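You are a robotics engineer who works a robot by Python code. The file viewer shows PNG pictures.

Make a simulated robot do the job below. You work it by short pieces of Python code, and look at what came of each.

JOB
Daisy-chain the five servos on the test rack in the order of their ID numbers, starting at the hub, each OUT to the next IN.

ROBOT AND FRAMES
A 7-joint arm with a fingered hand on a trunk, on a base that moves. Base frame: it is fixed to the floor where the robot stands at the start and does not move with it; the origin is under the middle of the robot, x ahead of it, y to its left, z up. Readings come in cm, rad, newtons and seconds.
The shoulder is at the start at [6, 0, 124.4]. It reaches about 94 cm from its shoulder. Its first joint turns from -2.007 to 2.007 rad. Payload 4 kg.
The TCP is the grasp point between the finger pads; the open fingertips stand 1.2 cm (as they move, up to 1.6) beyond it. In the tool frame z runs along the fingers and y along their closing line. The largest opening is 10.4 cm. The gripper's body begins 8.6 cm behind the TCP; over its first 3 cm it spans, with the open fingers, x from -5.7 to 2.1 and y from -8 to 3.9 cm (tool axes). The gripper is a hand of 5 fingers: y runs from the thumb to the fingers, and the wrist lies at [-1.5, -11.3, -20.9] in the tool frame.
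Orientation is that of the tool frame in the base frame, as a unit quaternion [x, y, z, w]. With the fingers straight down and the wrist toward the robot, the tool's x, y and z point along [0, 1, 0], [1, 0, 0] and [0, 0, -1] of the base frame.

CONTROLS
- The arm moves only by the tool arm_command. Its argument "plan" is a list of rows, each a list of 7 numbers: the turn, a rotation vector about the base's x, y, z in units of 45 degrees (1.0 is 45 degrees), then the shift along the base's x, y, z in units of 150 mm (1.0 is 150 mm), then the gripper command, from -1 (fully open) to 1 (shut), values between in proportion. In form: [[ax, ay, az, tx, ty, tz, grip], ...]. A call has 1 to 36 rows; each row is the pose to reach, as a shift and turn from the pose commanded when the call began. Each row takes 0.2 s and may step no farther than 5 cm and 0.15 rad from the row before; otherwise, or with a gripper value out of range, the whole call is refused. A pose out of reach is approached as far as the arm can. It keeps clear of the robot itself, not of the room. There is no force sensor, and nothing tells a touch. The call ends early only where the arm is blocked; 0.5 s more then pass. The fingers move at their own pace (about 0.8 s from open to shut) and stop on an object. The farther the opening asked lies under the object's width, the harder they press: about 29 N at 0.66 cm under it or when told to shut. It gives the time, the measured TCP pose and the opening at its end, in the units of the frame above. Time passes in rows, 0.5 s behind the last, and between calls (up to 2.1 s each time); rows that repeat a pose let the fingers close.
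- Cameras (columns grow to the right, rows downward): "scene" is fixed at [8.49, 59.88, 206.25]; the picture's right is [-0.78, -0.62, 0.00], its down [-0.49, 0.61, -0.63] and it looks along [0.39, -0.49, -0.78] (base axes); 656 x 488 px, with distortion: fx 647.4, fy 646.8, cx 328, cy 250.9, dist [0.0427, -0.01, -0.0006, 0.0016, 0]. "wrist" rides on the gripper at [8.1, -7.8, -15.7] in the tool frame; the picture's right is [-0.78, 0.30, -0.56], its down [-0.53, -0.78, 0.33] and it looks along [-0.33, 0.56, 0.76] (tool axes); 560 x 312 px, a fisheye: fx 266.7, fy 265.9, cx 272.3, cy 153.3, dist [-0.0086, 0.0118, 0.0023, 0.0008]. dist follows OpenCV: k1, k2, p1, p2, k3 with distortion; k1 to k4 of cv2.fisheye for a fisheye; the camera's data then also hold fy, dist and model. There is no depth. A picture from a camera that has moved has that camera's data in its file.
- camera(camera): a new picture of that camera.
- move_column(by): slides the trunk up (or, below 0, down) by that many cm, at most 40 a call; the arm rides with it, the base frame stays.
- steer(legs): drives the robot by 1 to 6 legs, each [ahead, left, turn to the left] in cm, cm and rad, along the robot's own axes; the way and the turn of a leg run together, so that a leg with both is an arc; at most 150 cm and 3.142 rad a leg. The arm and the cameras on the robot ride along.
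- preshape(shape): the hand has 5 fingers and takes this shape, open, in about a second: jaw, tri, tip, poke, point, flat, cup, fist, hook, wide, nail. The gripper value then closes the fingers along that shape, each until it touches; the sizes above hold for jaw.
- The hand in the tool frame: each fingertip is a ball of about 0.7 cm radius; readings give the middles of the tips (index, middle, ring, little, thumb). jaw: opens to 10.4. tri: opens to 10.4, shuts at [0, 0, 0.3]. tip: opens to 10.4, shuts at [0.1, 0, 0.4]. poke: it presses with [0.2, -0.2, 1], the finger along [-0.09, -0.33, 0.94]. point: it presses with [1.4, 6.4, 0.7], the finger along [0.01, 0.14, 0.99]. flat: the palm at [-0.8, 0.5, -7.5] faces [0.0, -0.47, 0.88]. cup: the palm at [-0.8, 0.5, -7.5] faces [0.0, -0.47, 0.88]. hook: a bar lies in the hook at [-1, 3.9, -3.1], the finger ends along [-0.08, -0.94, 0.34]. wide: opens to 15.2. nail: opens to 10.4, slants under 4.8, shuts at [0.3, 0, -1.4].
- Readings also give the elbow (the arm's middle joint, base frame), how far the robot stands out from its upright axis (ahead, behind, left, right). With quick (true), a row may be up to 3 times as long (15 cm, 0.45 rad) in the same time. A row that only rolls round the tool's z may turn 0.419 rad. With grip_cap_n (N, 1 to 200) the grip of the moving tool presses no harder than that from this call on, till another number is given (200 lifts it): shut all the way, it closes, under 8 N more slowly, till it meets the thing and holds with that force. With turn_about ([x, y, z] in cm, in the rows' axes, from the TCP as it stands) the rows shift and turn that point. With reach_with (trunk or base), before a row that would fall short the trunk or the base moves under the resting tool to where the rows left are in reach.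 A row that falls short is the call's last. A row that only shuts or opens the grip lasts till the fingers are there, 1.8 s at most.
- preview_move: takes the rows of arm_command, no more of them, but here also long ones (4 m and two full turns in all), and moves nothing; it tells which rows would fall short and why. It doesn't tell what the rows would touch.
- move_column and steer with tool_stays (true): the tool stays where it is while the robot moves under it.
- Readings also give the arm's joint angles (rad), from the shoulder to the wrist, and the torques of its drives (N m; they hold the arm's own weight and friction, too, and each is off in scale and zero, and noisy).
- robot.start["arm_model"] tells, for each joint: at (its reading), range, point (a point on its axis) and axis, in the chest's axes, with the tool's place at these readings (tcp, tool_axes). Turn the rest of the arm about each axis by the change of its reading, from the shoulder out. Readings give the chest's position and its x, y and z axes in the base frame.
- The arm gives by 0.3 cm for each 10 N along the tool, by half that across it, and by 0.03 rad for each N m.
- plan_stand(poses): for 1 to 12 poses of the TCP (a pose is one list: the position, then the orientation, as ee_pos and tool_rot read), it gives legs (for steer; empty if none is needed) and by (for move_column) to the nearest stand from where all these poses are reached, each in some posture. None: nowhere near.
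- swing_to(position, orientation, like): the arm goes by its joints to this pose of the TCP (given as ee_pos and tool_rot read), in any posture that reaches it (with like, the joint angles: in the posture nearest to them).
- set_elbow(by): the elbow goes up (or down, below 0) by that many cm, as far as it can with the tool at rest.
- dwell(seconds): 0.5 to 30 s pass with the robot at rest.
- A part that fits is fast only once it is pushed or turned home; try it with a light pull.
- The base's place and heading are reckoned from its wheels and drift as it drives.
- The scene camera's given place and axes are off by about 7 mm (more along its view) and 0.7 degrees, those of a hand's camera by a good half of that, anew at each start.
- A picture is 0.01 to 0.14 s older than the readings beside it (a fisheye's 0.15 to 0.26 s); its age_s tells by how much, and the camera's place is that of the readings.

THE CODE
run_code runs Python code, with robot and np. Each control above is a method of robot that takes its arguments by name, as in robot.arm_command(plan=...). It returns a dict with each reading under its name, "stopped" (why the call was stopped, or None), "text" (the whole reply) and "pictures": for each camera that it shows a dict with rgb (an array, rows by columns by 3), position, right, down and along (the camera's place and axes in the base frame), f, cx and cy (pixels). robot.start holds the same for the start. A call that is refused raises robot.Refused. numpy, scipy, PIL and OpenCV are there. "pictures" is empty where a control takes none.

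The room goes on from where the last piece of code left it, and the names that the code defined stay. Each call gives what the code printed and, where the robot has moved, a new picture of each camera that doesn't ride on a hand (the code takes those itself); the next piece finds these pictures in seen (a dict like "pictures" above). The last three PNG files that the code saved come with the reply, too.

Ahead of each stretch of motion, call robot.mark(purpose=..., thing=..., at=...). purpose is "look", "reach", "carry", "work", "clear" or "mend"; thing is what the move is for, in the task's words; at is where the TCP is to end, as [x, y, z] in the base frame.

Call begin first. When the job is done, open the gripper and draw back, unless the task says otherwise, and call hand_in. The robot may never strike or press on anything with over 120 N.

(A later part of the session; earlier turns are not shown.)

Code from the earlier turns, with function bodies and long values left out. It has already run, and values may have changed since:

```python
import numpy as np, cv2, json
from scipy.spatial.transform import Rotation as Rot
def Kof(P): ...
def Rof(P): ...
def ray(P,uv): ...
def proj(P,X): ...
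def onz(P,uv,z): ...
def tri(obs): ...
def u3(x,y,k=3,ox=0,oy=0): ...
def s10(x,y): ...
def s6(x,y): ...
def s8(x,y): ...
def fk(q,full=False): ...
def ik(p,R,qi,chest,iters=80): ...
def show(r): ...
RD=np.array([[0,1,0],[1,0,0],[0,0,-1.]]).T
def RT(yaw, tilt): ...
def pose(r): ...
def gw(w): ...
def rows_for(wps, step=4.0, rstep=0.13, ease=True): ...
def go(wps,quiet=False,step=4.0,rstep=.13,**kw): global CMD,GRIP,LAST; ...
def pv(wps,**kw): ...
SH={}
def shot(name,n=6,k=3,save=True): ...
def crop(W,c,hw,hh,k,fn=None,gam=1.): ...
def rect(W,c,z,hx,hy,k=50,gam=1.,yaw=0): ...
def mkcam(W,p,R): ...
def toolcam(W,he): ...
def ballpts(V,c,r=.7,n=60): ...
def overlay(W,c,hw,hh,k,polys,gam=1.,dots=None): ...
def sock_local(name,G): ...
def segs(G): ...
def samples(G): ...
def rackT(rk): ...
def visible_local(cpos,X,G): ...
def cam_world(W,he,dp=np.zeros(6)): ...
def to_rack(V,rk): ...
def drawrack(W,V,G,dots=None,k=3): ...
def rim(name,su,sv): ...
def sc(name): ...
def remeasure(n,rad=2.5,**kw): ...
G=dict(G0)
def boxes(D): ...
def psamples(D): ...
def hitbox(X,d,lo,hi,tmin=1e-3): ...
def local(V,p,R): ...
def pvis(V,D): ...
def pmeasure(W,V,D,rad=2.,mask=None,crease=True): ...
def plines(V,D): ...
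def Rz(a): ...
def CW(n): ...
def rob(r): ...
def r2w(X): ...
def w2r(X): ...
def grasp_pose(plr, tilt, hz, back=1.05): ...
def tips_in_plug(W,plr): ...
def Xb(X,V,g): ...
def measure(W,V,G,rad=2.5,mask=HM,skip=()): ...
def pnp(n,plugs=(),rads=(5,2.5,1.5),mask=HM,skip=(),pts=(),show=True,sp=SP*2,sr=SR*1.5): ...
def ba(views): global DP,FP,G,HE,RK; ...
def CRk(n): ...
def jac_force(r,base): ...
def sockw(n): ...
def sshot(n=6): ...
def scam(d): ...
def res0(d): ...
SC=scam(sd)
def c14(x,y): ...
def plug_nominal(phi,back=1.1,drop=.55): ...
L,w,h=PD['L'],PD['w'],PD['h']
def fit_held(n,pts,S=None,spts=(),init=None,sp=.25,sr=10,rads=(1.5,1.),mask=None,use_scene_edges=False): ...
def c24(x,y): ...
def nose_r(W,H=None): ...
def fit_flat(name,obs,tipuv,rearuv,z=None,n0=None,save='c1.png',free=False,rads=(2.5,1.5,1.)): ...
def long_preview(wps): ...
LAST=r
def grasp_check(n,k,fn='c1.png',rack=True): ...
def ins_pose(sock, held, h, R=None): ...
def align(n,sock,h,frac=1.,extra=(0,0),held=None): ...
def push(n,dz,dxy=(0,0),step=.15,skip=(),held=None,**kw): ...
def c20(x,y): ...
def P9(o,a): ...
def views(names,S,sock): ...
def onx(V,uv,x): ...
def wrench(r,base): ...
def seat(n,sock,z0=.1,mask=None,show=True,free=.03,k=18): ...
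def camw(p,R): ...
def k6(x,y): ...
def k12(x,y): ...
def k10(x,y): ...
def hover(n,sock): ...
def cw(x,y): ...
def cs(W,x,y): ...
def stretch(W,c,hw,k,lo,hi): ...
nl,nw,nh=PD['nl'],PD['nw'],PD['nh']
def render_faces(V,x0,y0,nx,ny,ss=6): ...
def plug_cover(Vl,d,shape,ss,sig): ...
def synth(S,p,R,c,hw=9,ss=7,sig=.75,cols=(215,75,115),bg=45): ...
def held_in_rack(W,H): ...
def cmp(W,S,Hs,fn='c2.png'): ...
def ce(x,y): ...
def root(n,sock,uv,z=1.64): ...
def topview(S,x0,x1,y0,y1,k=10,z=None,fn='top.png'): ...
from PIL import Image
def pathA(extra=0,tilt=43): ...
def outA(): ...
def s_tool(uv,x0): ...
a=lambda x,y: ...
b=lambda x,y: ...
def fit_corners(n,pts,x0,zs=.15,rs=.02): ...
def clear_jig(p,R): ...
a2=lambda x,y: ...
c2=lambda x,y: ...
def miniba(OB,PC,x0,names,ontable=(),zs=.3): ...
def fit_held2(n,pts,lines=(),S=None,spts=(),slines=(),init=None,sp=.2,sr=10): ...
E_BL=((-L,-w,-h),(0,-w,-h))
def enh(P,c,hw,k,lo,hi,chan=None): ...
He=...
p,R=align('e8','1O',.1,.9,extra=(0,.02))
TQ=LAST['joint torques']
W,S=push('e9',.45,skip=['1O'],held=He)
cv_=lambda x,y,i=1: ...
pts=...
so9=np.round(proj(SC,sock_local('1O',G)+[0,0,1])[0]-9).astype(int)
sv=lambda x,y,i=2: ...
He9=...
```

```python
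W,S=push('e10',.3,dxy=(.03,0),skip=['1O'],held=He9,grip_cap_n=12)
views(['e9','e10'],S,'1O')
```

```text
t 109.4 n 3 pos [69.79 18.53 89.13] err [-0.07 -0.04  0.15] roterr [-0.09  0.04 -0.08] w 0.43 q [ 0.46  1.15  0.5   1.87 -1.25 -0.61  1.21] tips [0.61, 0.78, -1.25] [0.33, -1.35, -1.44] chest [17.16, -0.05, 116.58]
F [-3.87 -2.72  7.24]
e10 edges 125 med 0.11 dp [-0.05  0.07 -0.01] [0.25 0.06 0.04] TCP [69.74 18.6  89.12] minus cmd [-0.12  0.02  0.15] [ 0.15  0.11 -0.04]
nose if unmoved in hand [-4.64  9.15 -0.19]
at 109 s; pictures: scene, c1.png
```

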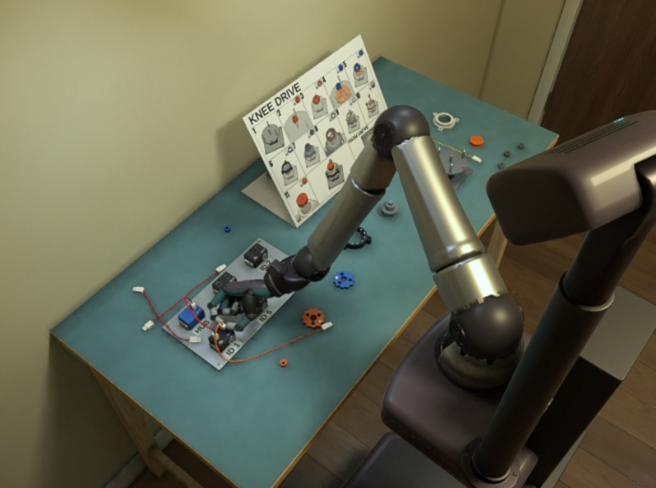

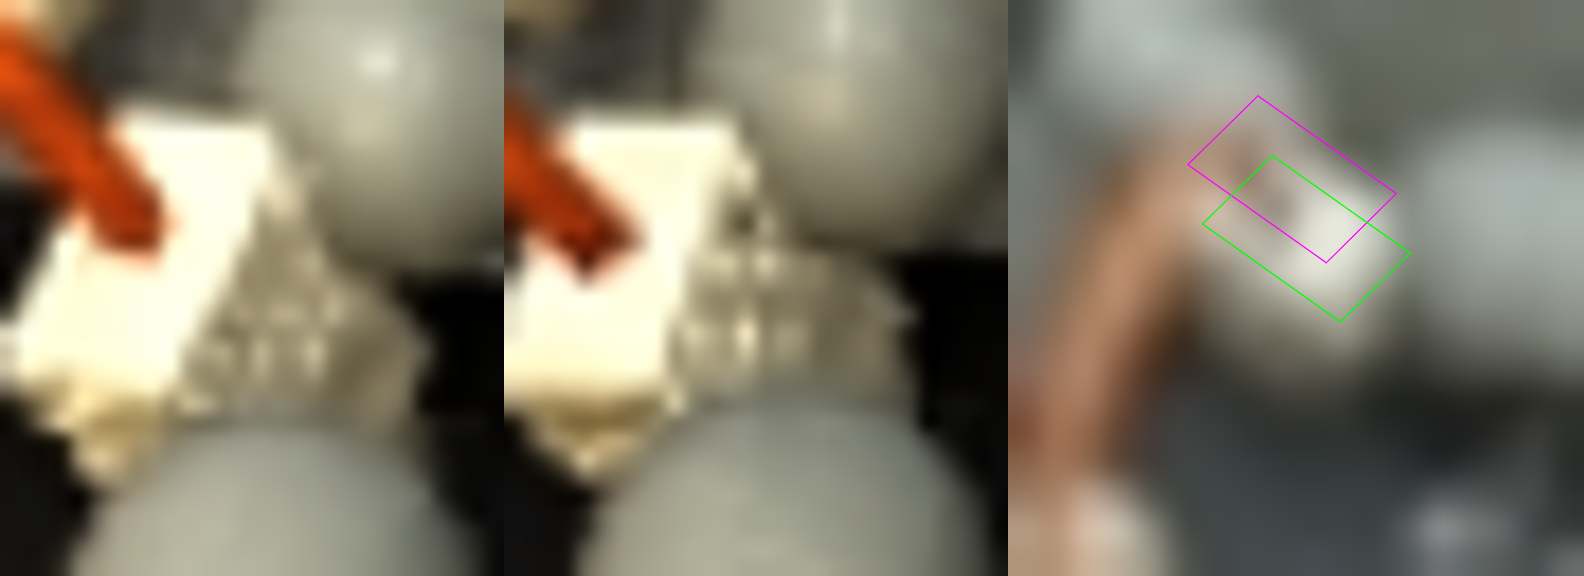

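```python
ns=['c6','c7','c8','c9','c10','c11','d5','d6b','d7','d8','d9','d10']
for n in ns: print(n,SH[n]['cmd'][0],SH[n].get('vp'))
ims=[np.array(crop(SH[n],(266,197),16,16,8,gam=1.4)) for n in ns+['e7','e8','e9','e10','e10','e10']]
Image.fromarray(np.vstack([np.hstack(ims[:6]),np.hstack(ims[6:12]),np.hstack(ims[12:])])).save('c0.png')
W['so']=SH['e8']['so']
pts=[((-L,w,h),cv_(737,120),.4),((-L,w,-h),cv_(565,110),.5),((-L,-w,h),cv_(662,400),.5),((-L,0,0),cv_(603,250),.5),((0,w,h),cv_(918,310),.6)]
He10=fit_held2('e10',pts,[E_BL+(cv_(580,480),.6)],S,[((-L,0,0),sv(1295,215),.6),((-L,-w,h),sv(1405,225),.8),((0,-w,-h),sv(1340,380),.8)],init=He9,sp=.15)
```

```text
c6 [69.48 21.09 90.73] [69.45 21.1  90.52]
c7 [69.58 21.06 89.88] [69.52 21.06 89.69]
c8 [69.58 21.03 89.48] [69.57 21.02 89.43]
c9 [69.58 21.03 89.18] [69.61 21.01 89.15]
c10 [69.55 21.03 88.88] [69.6  20.96 89.03]
c11 [69.55 21.03 88.55] [69.62 20.95 88.7 ]
d5 [78.58 18.84 90.86] [78.47 18.87 90.83]
d6b [78.85 18.73 90.27] None
d7 [78.75 18.83 89.54] [78.69 18.88 89.51]
d8 [78.71 18.83 89.24] [78.67 18.81 89.35]
d9 [78.68 18.83 88.52] [78.66 18.84 88.85]
d10 [78.68 18.83 88.07] [78.68 18.83 88.69]
res [-1.1 -0.9  1.8  0.5 -1.1  0.3  1.4  0.6 -1.1 -0.3  0.7  0.2  0.1  0.  -0.2  1.6  1.2]
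rot(roll,pitch,yaw) [-5.81 -2.16  4.69] sd [0.05 0.05 0.08] [1.75 1.78 1.43]
in rack: shoulder [-4.56  9.21  0.59] nose tip [-4.52  9.15 -0.14] axis [ 0.06 -0.07 -1.  ] width dir [0.99 0.14 0.05]
tips in plug [-0.95  1.11  0.3  -0.96 -1.04  0.5 ]
at 109 s; pictures: c0.png, c1.png
```

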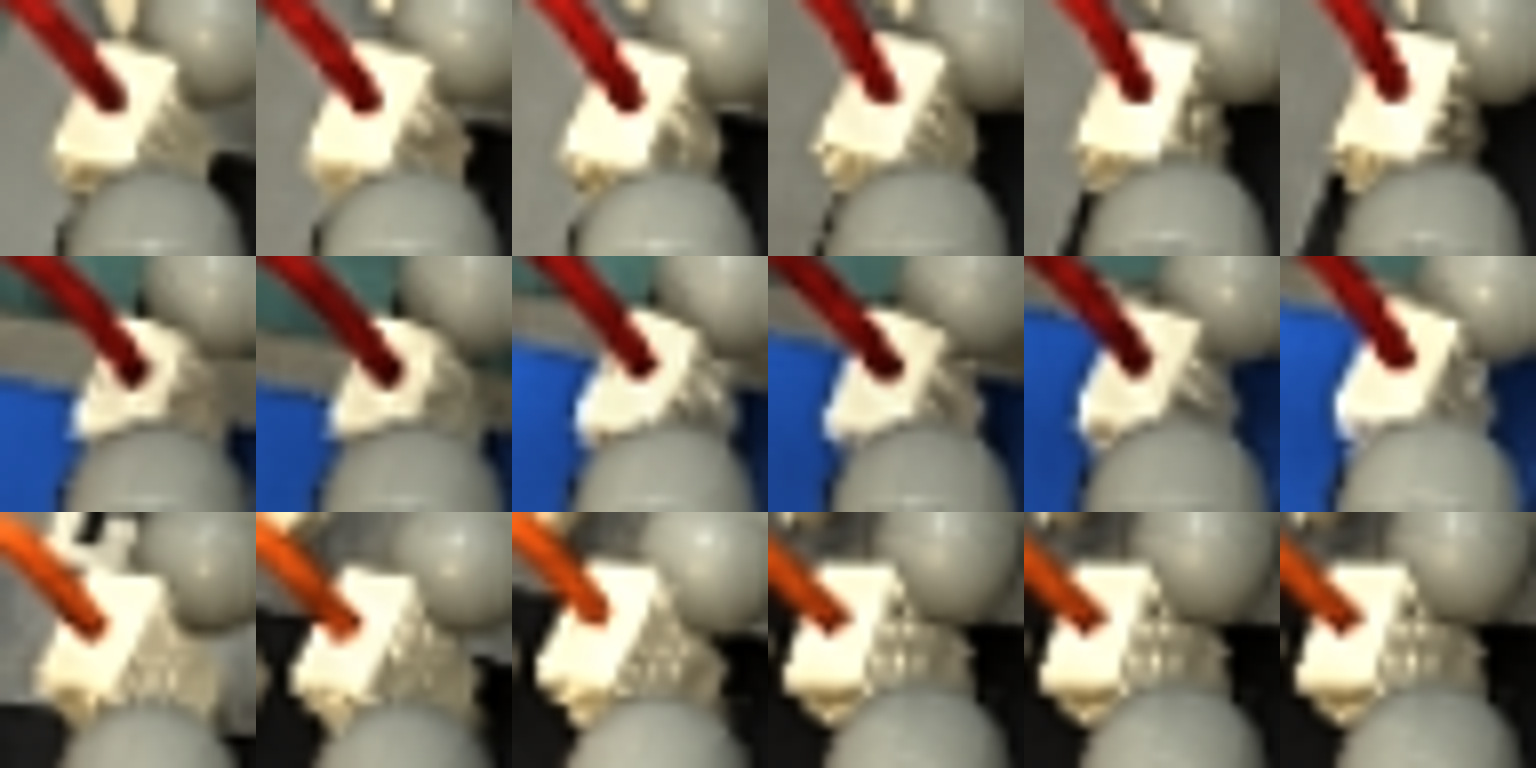

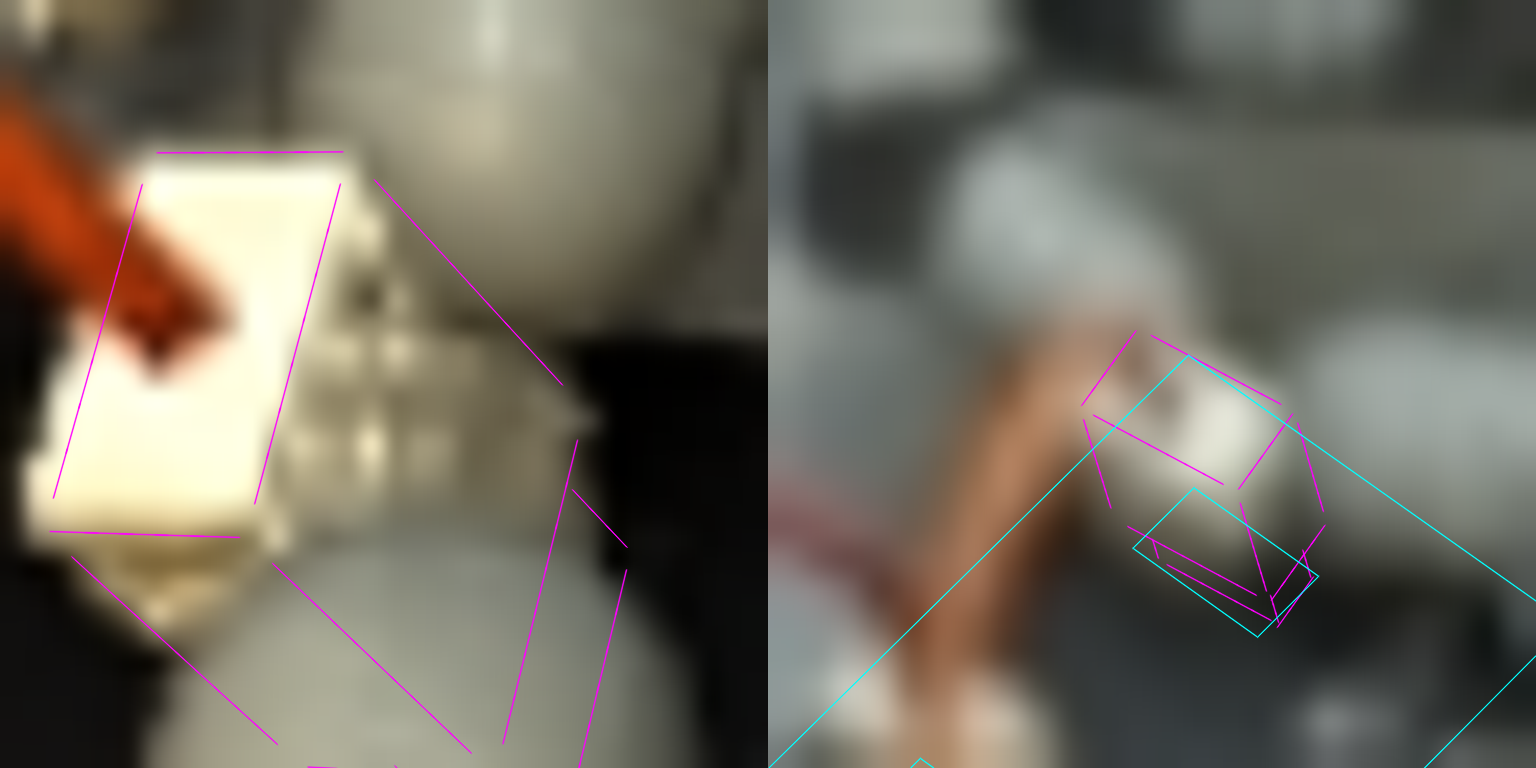

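```python
p,R=align('e10','1O',-.14,.7,extra=(0.02,0.))
r=go([(p+[0,0,-.05],R,1.,.2)],rstep=.04);print('F',jac_force(LAST,TQ))
W,S=push('e11',.3,skip=['1O'],held=He10,grip_cap_n=14)
views(['e10','e11'],S,'1O')
```

```text
turn [ 3.08  2.33 -5.7 ] nose shift [0.04 0.05 0.  ]
t 110.6 n 4 pos [70.03 18.6  88.97] err [0.05 0.03 0.02] roterr [-0.51 -0.43  1.34] w 0.43 q [ 0.47  1.17  0.51  1.89 -1.15 -0.63  1.18] tips [0.61, 0.78, -1.25] [0.4, -1.42, -1.48] chest [17.14, -0.06, 116.58]
F [-2.21 -2.59 12.31]
t 111.3 n 2 pos [69.98 18.43 89.07] err [ 0.   -0.14  0.42] roterr [-0.54 -0.46  1.24] w 0.42 q [ 0.47  1.17  0.51  1.89 -1.14 -0.63  1.17] tips [0.52, 0.7, -1.28] [0.49, -1.38, -1.42] chest [17.13, -0.07, 116.59]
F [-1.82 -4.23 18.34]
e11 edges 140 med 0.14 dp [0.04 0.11 0.03] [0.31 0.1  0.02] TCP [70.02 18.54 89.1 ] minus cmd [ 0.04 -0.03  0.45] [-0.23 -0.37  1.26]
nose if unmoved in hand [-4.3   9.13 -0.18]
at 111 s; pictures: scene, c1.png
```

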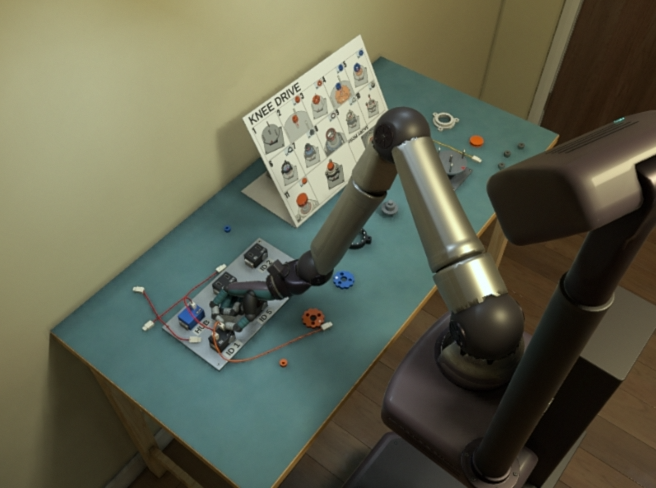

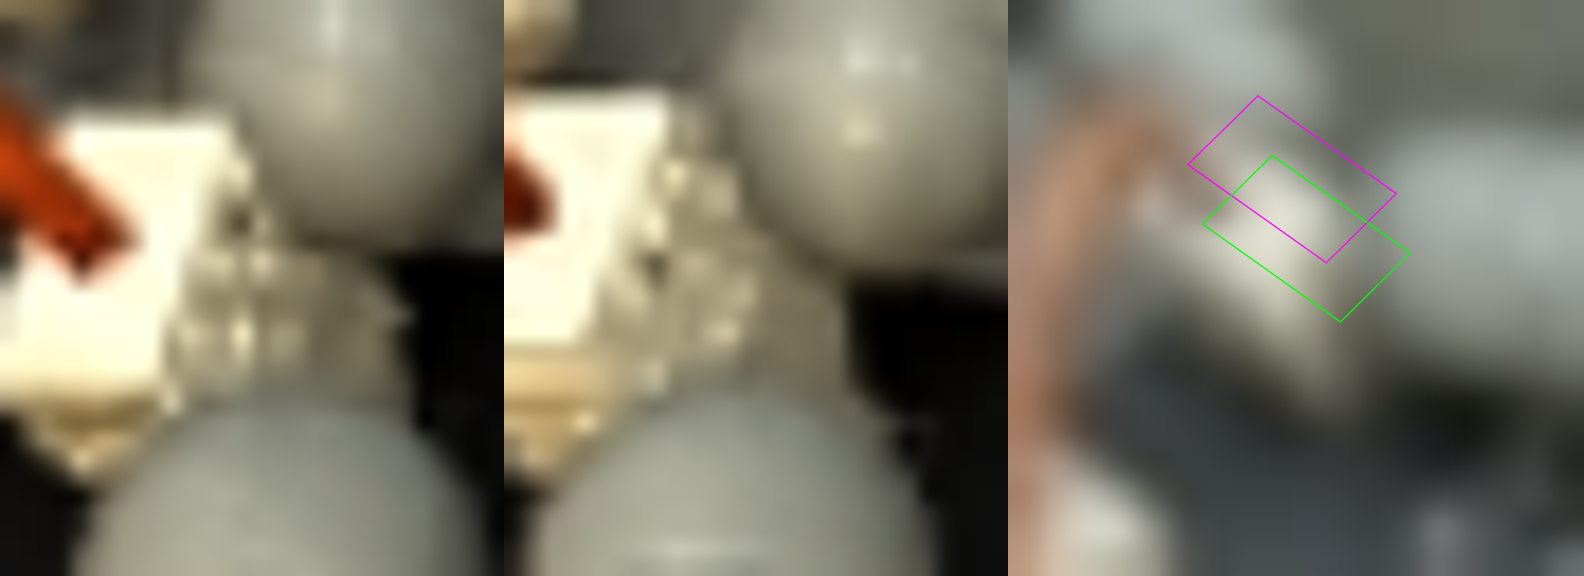

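```python
W=SH['e11'];W['so']=SH['e8']['so']
im1=np.array(crop(W,(263,196),20,20,20,gam=1.3));im2=np.array(crop(S,W['so']+12,12,12,33,gam=.7));im2=np.pad(im2,((0,8),(0,0),(0,0)))
Image.fromarray(np.hstack([im1,im2])).save('c1.png');print('origin 243,176 k20; scene k33 offset 800')
Image.fromarray(W['rgb'].astype(np.uint8)).resize((1680,936),Image.BICUBIC).save('w.png')
crop(S,(240,315),50,40,12,'c0.png',gam=.7)
print(LAST['text']);print(np.array(LAST['joint torques'])-np.array(TQ))
q=np.array(LAST['joint angles']);p,R,pts_,axs=fk(q,True);J=np.hstack([np.cross(axs,p-pts_)/100,axs]);print('wrench',-np.linalg.lstsq(J,np.array(LAST['joint torques'])-np.array(TQ),rcond=None)[0])
```

```text
origin 243,176 k20; scene k33 offset 800
c0.png origin 190 275 k 12
clock: 111.3
ee_pos: [69.98, 18.43, 89.07]
tool_rot: [0.609, 0.624, 0.32, -0.369]
gripper_width: 0.42
shape: nail
fingertips: [[0.52, 0.7, -1.28], [-0.8, -0.2, -5.88], [-2.42, -0.43, -6.5], [-3.7, -0.49, -7.02], [0.49, -1.38, -1.42]]
joint angles: [0.466, 1.168, 0.506, 1.894, -1.14, -0.634, 1.169]
joint torques: [-0.92, -11.5, -1.22, -0.52, 0.32, 2.52, -0.24]
elbow: [51.99, -14.5, 130.22]
joints allow a turn about the tool's z of: [3.665, -5.76]
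trunk travel left (down, up): [-74.4, 24.6]
robot x, y, heading: [16.89, -0.24, 0.007]
stands out: [58.4, 27.6, 27.6, 27.6]
chest position: [17.13, -0.07, 116.59]
chest axes: [[1.0, -0.0006, -0.0006], [0.0006, 1.0, 0.0002], [0.0006, -0.0002, 1.0]]
[-0.7   6.81 -3.48  1.53  0.43  4.23 -0.24]
wrench [-2.75 -4.61 17.   -0.06 -0.91  0.24]
at 111 s; pictures: c1.png, w.png, c0.png
```

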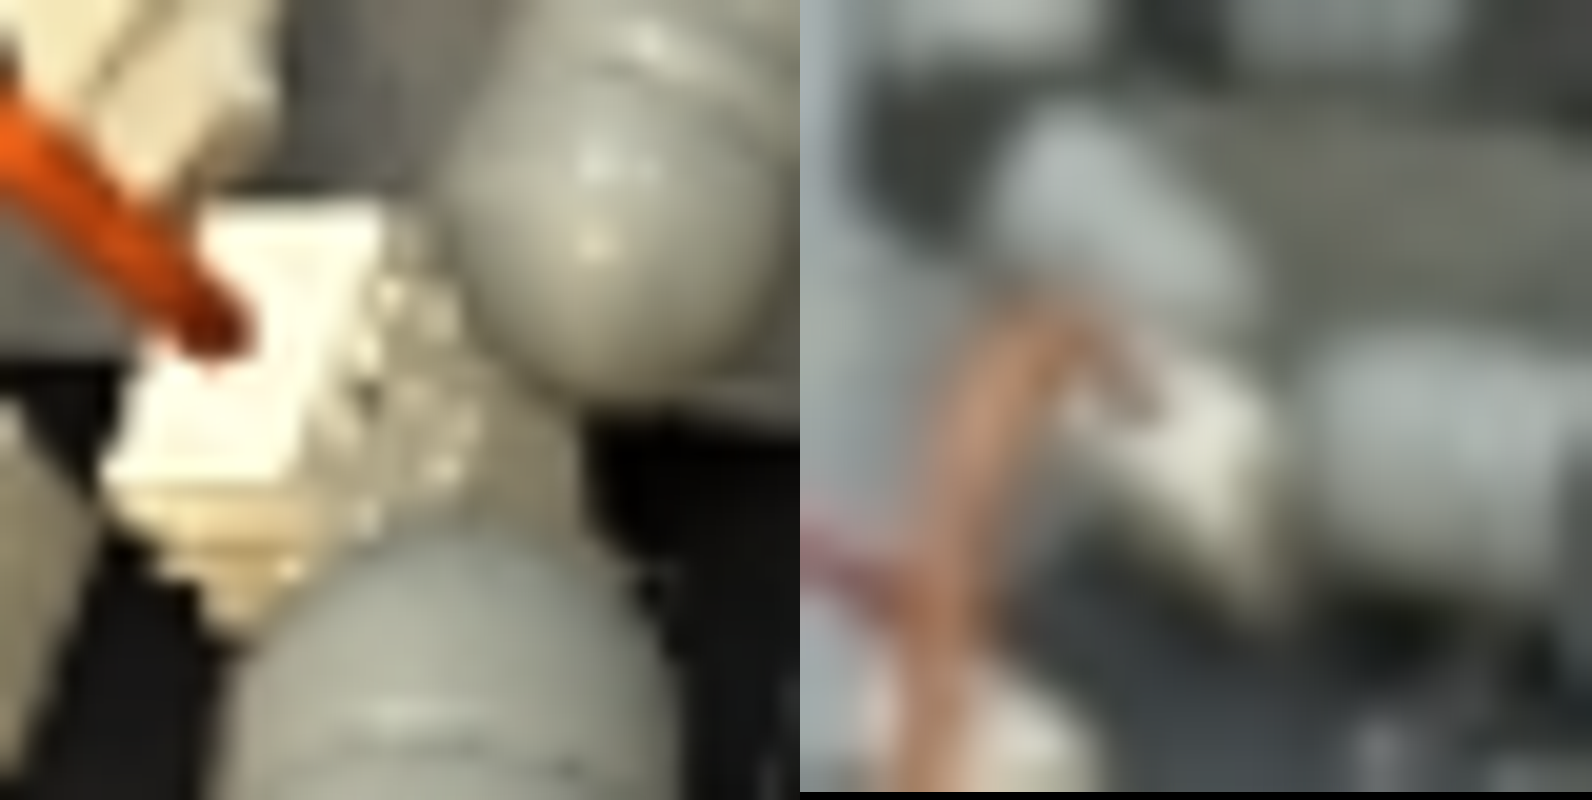

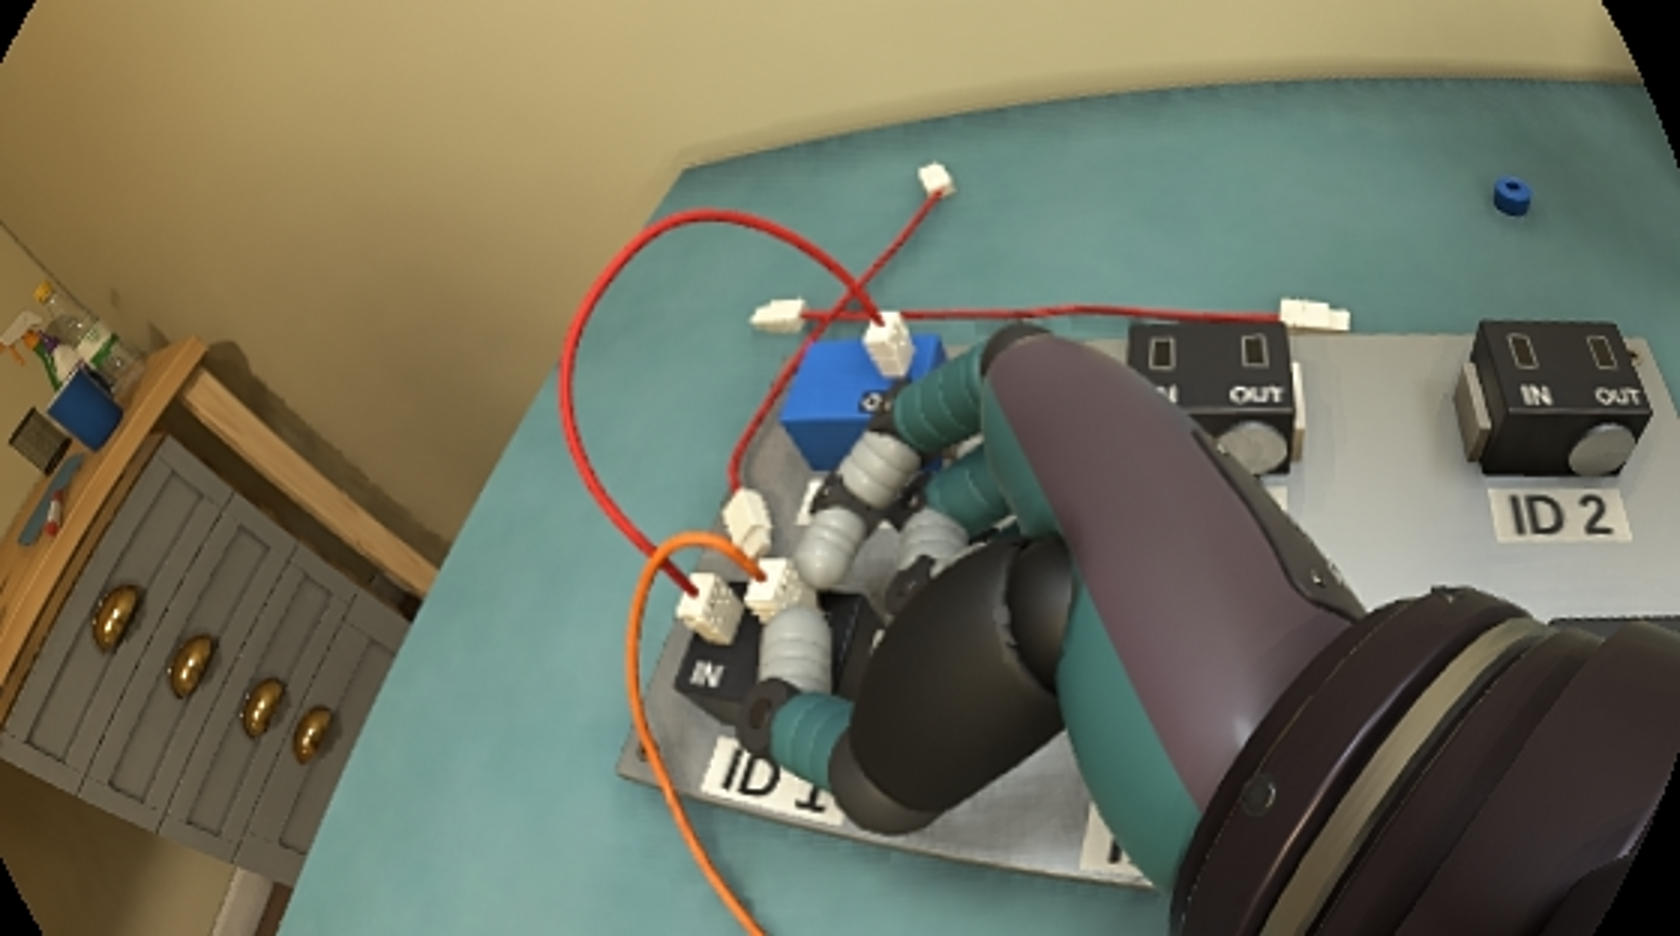

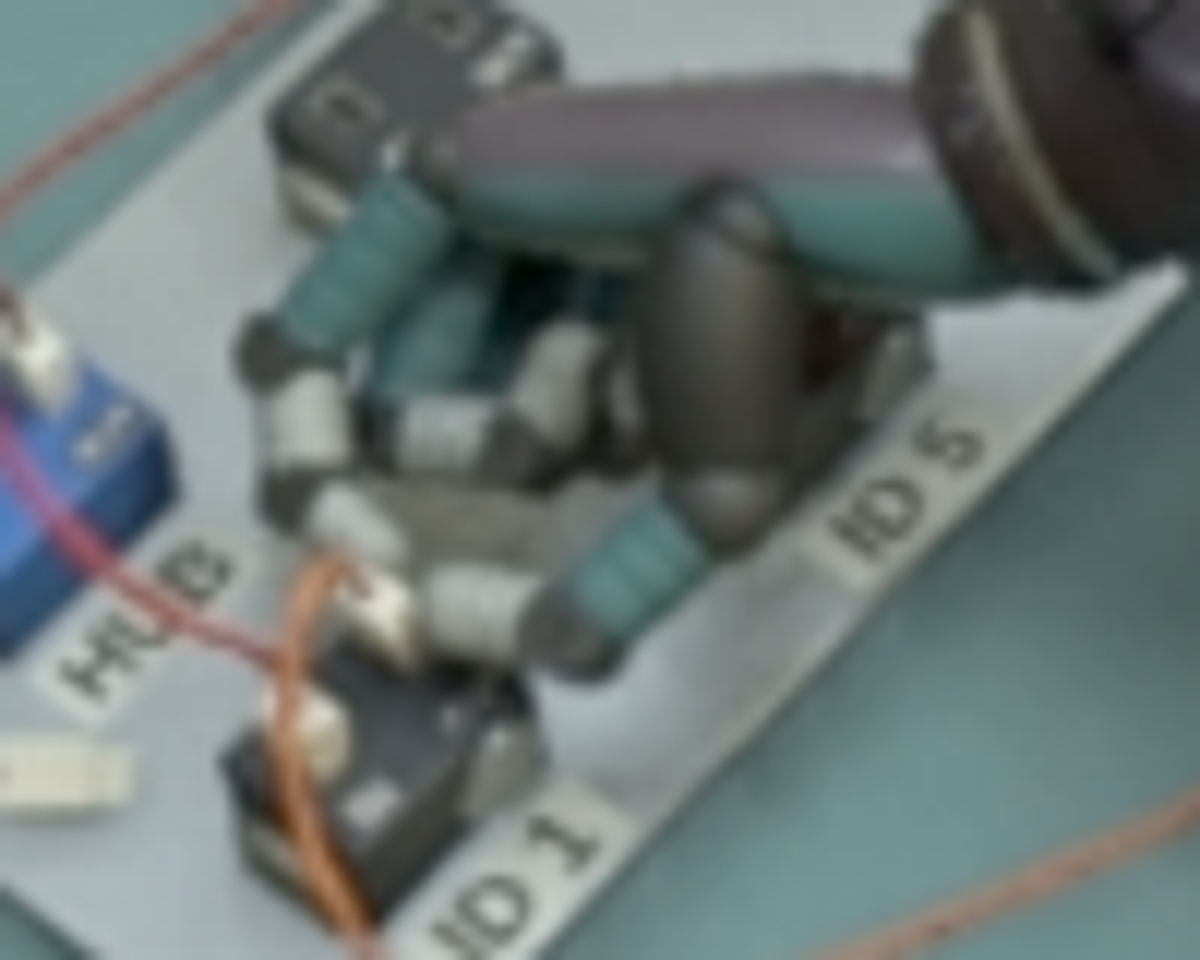

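```python
c3=lambda x,y:u3(x,y,20,243,176);s3=lambda x,y:u3(x-800,y,33,*W['so'])
pts=[((-L,w,h),c3(388,203),.4),((-L,w,-h),c3(200,200),.5),((-L,-w,h),c3(292,480),.5),((-L,-w,-h),c3(98,478),.5),((-L,0,0),c3(222,335),.5),((0,w,h),c3(585,415),.9)]
He11=fit_held2('e11',pts,[E_BL+(c3(225,635),.6)],S,[((-L,0,0),s3(1160,410),.6),((-L,-w,h),s3(1270,420),.8),((0,-w,-h),s3(1265,620),.7)],init=He10,sp=.2,sr=15)
def ang(R):
    e=Rot.from_matrix(R@RD.T).as_euler('ZYX',degrees=True);return 'yaw %.1f roll %.1f tilt %.1f'%(e[0],e[1],-e[2])
for n in['e7','e8','e9','e10','e11','c9','d8']: print(n,ang(SH[n]['vR']),'tip mid in rack',w2r(SH[n]['vp']+SH[n]['vR']@SH[n]['tips'][[0,4]].mean(0)))
```

```text
res [-1.6 -1.5  1.2 -0.6 -1.7  0.9  1.   0.8  2.1  0.3 -1.4  1.8  0.5  0.2 -0.4  0.1 -0.6 -0.2  0.2]
rot(roll,pitch,yaw) [-0.97  0.41 -6.25] sd [0.05 0.06 0.08] [1.66 2.04 1.61]
in rack: shoulder [-4.4   9.46  0.65] nose tip [-4.46  9.44 -0.08] axis [-0.08 -0.03 -1.  ] width dir [ 0.99  0.08 -0.09]
tips in plug [-0.9   0.98  0.7  -0.87 -1.11  0.69]
e7 yaw -2.3 roll -2.7 tilt -46.0 tip mid in rack [-4.6   8.83  3.3 ]
e8 yaw 7.0 roll 1.2 tilt -52.3 tip mid in rack [-4.63  8.65  2.28]
e9 yaw 7.4 roll 1.4 tilt -56.0 tip mid in rack [-4.42  8.79  1.63]
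e10 yaw 7.3 roll 1.3 tilt -55.9 tip mid in rack [-4.53  8.89  1.57]
e11 yaw 3.0 roll 3.0 tilt -58.8 tip mid in rack [-4.33  8.79  1.55]
c9 yaw 3.1 roll 0.2 tilt -48.2 tip mid in rack [-4.57 11.35  1.68]
d8 yaw 3.5 roll -2.3 tilt -48.2 tip mid in rack [4.35 8.74 1.93]
at 111 s; pictures: c1.png
```

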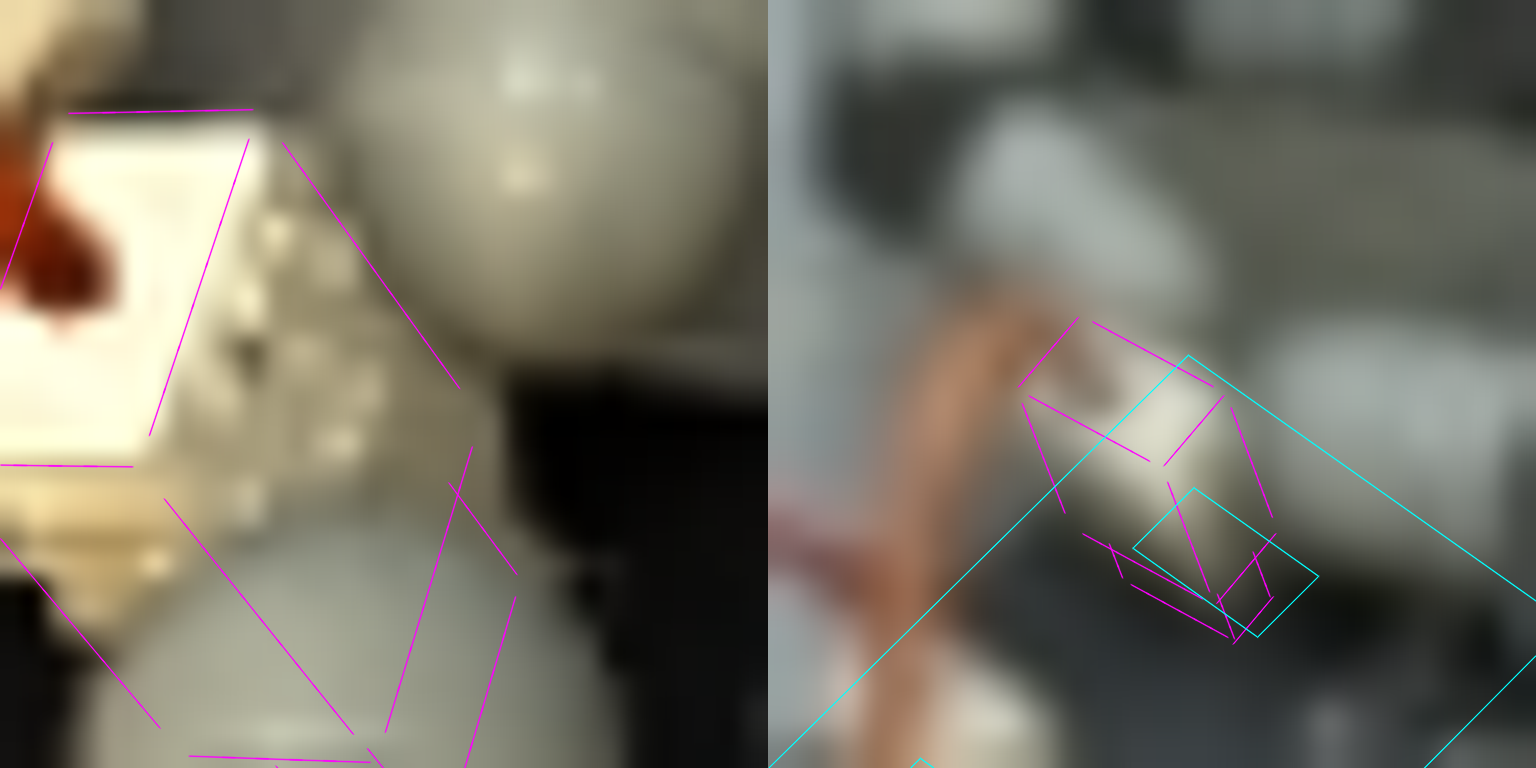

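```python
def RYT(yaw,roll,tilt): return Rot.from_euler('ZYX',[yaw,roll,-tilt],degrees=True).as_matrix()@RD
def tipmid(): return np.array(LAST['fingertips'])[[0,4]].mean(0)
OFF=np.array([-.02,.05,-.18])
def at_tips(xyz,R,tm=None): return r2w(np.array(xyz,float))-R@(tipmid() if tm is None else tm)-OFF
robot.mark(purpose='mend',thing='orange lead plug at ID1 OUT',at=[69.8,18.3,89.3])
tm=np.array([.45,-.33,-1.37]);R1=RYT(2,2.5,-57);R2=RYT(1,.5,-44)
r=go([(at_tips([-4.37,8.77,1.5],R1,tm),R1,1.,.3),(at_tips([-4.47,8.62,1.47],R2,tm),R2,1.,.3)],rstep=.045,grip_cap_n=9);print('F',jac_force(LAST,TQ))
W,S=hover('e12','1O')
print(ang(W['vR']),w2r(W['vp']+W['vR']@tm))
```

```text
t 113.4 n 8 pos [69.96 18.15 88.87] err [-0.02  0.11 -0.18] roterr [ 0.28  0.24 -0.01] w 0.33 q [ 0.3   1.    0.41  1.98 -0.78 -0.57  0.9 ] tips [0.52, 0.7, -1.28] [0.28, -1.43, -1.35] chest [17.22, 0.11, 116.6]
F [-0.8   1.07  3.14]
e12 edges 111 med 0.1 dp [0.01 0.13 0.04] [ 0.22 -0.03  0.08] TCP [69.97 18.28 88.91] minus cmd [-0.01  0.24 -0.14] [0.5  0.21 0.07]
wrist origin 251,181 k24; scene origin [210 312] k32 at x offset 768
yaw 1.1 roll 0.7 tilt -44.5 [-4.44  8.8   1.51]
at 113 s; pictures: scene, w_e12.png, c1.png
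```

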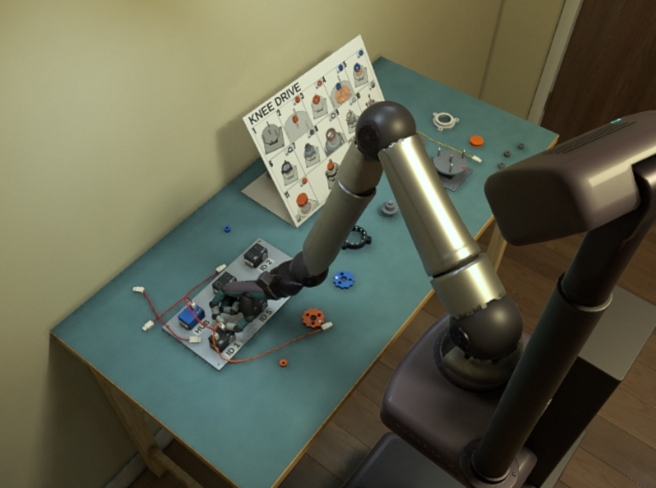

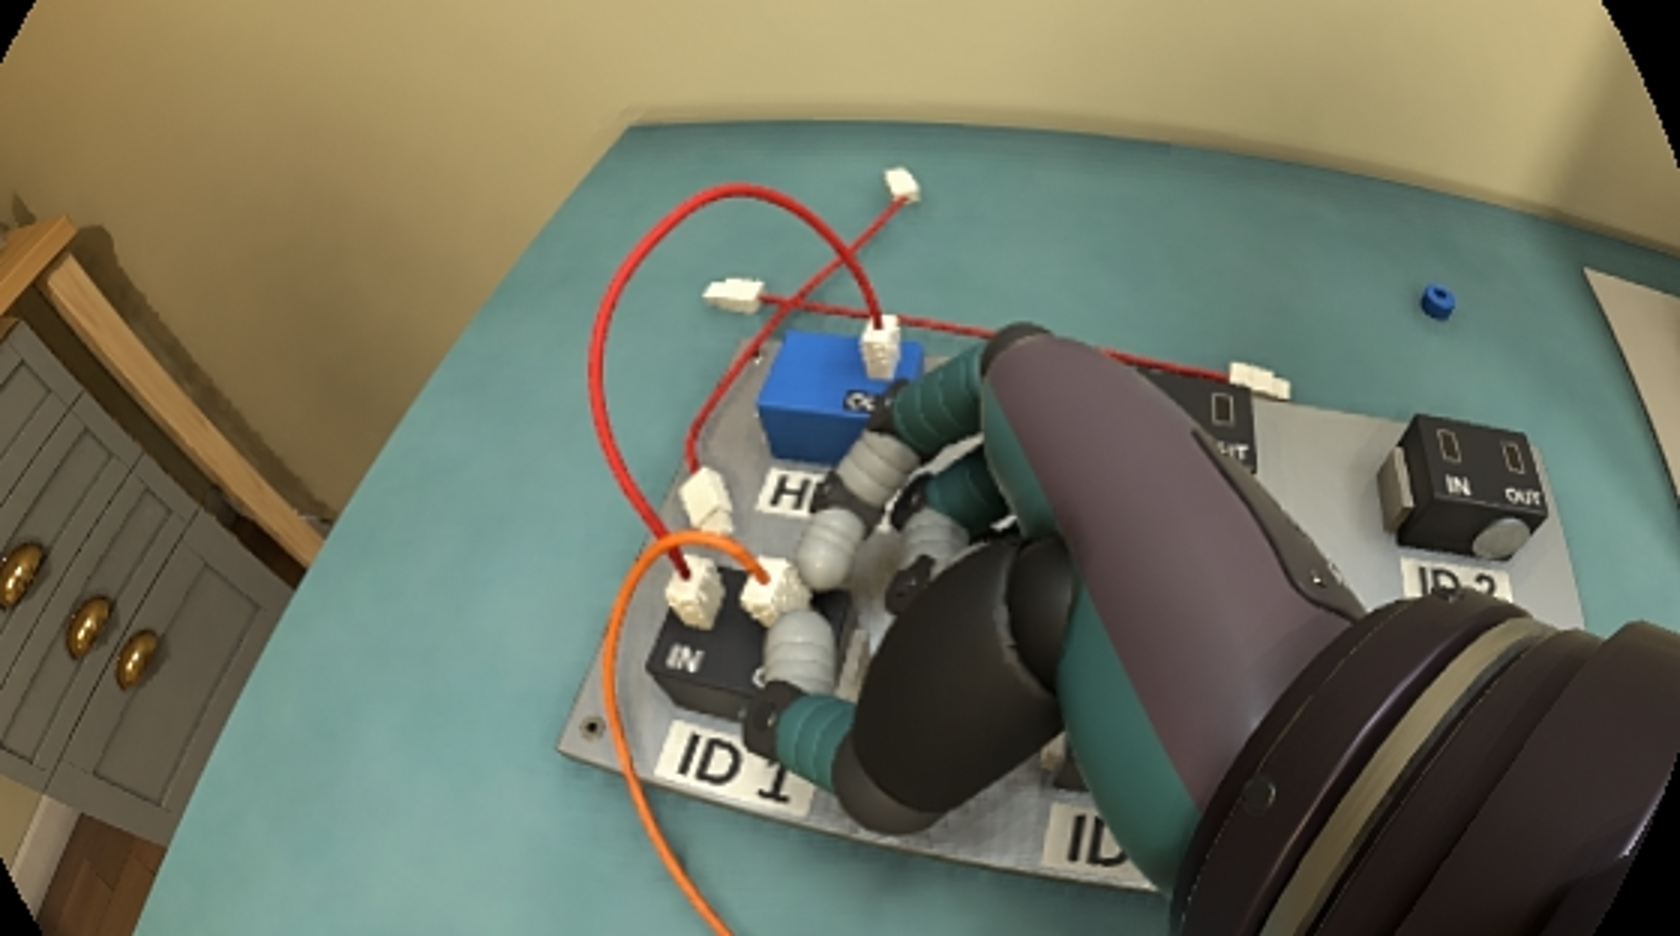

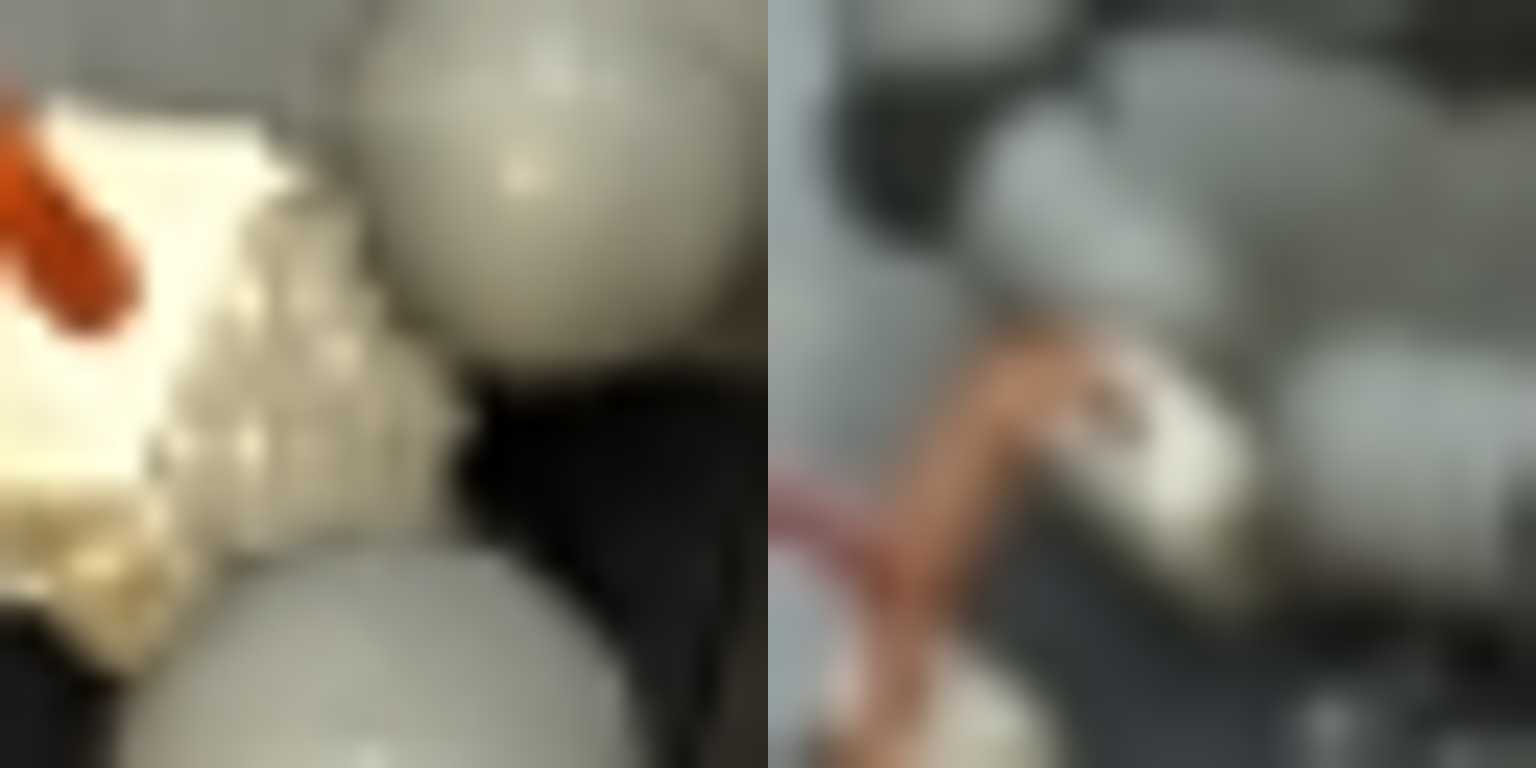

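```python
def big(n,S,gam=1.6):
    W=SH[n];im1=np.array(crop(W,(263,196),20,20,20,gam=gam));im2=np.array(crop(S,W['so']+12,12,12,33,gam=.7));im2=np.pad(im2,((0,8),(0,0),(0,0)))
    Image.fromarray(np.hstack([im1,im2])).save('c0.png')
big('e12',S)
```

```text
at 113 s; pictures: c0.png
```

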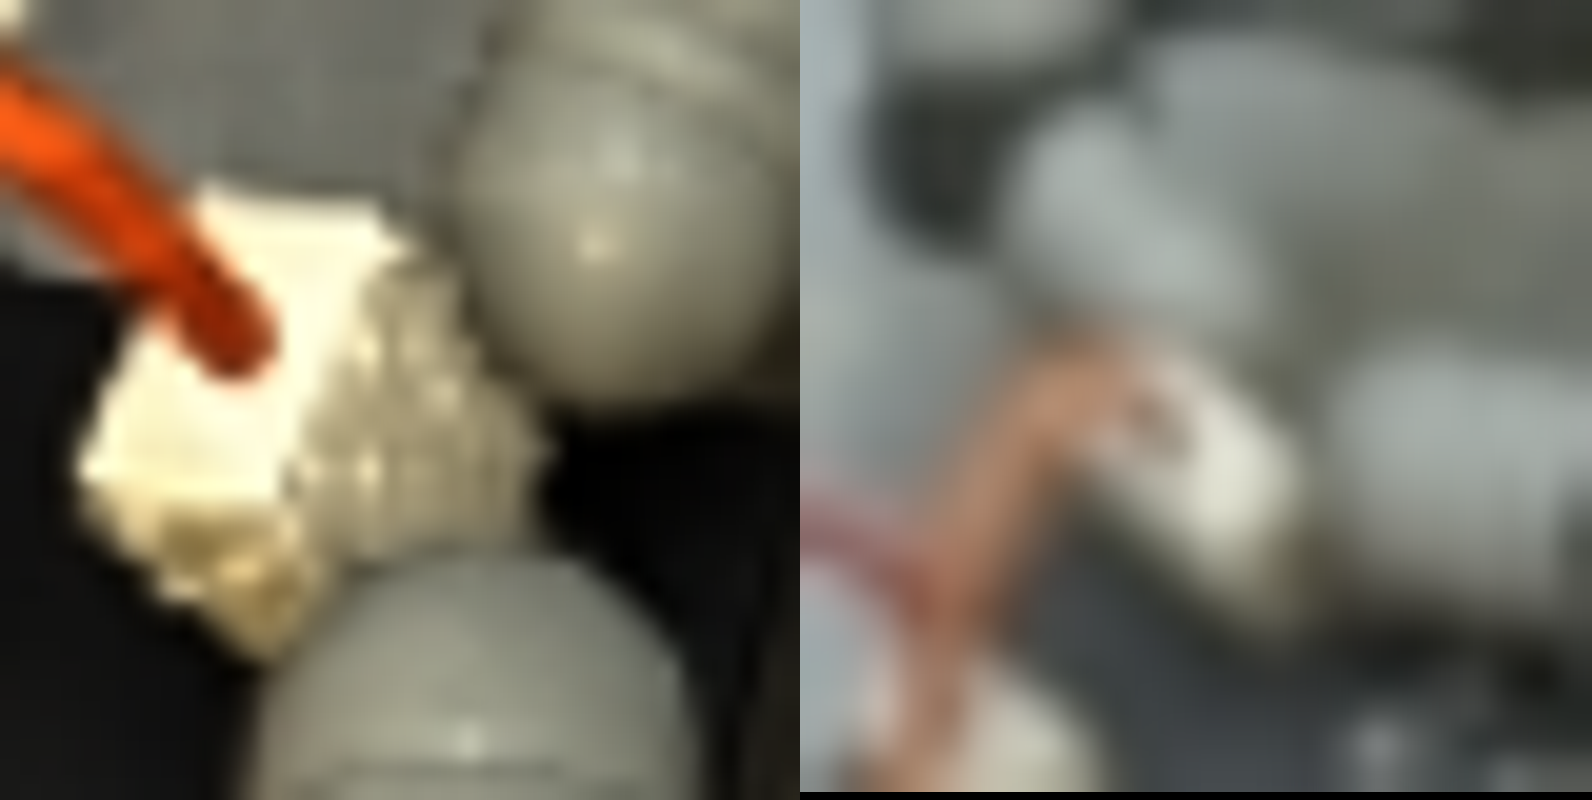

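```python
pts=[((-L,w,h),c3(392,210),.5),((-L,w,-h),c3(200,183),.5),((-L,-w,h),c3(277,503),.5),((-L,-w,-h),c3(75,475),.5),((-L,0,0),c3(238,345),.5),((0,w,h),c3(558,440),.6)]
He12=fit_held2('e12',pts,[E_BL+(c3(250,665),.6)],S,[((-L,0,0),s3(1185,440),.6),((-L,-w,h),s3(1305,465),.8),((-L,-w,-h),s3(1225,540),.8),((0,-w,-h),s3(1280,635),.7)],init=He11,sp=.25,sr=15)
```

```text
res [-1.  -1.1  1.6 -0.  -1.4  0.5  1.8  1.1  0.1 -0.3 -0.8  0.1 -0.5 -0.4  0.  -0.9 -0.4 -0.6 -0.3  0.1 -0.2]
rot(roll,pitch,yaw) [4.46 3.75 2.47] sd [0.05 0.05 0.09] [1.63 1.66 1.32]
in rack: shoulder [-4.52  9.31  0.67] nose tip [-4.52  9.16 -0.05] axis [-0.01 -0.21 -0.98] width dir [ 1.   -0.03 -0.  ]
tips in plug [-0.72  1.12  0.56 -0.57 -1.01  0.77]
at 113 s; pictures: c1.png
```

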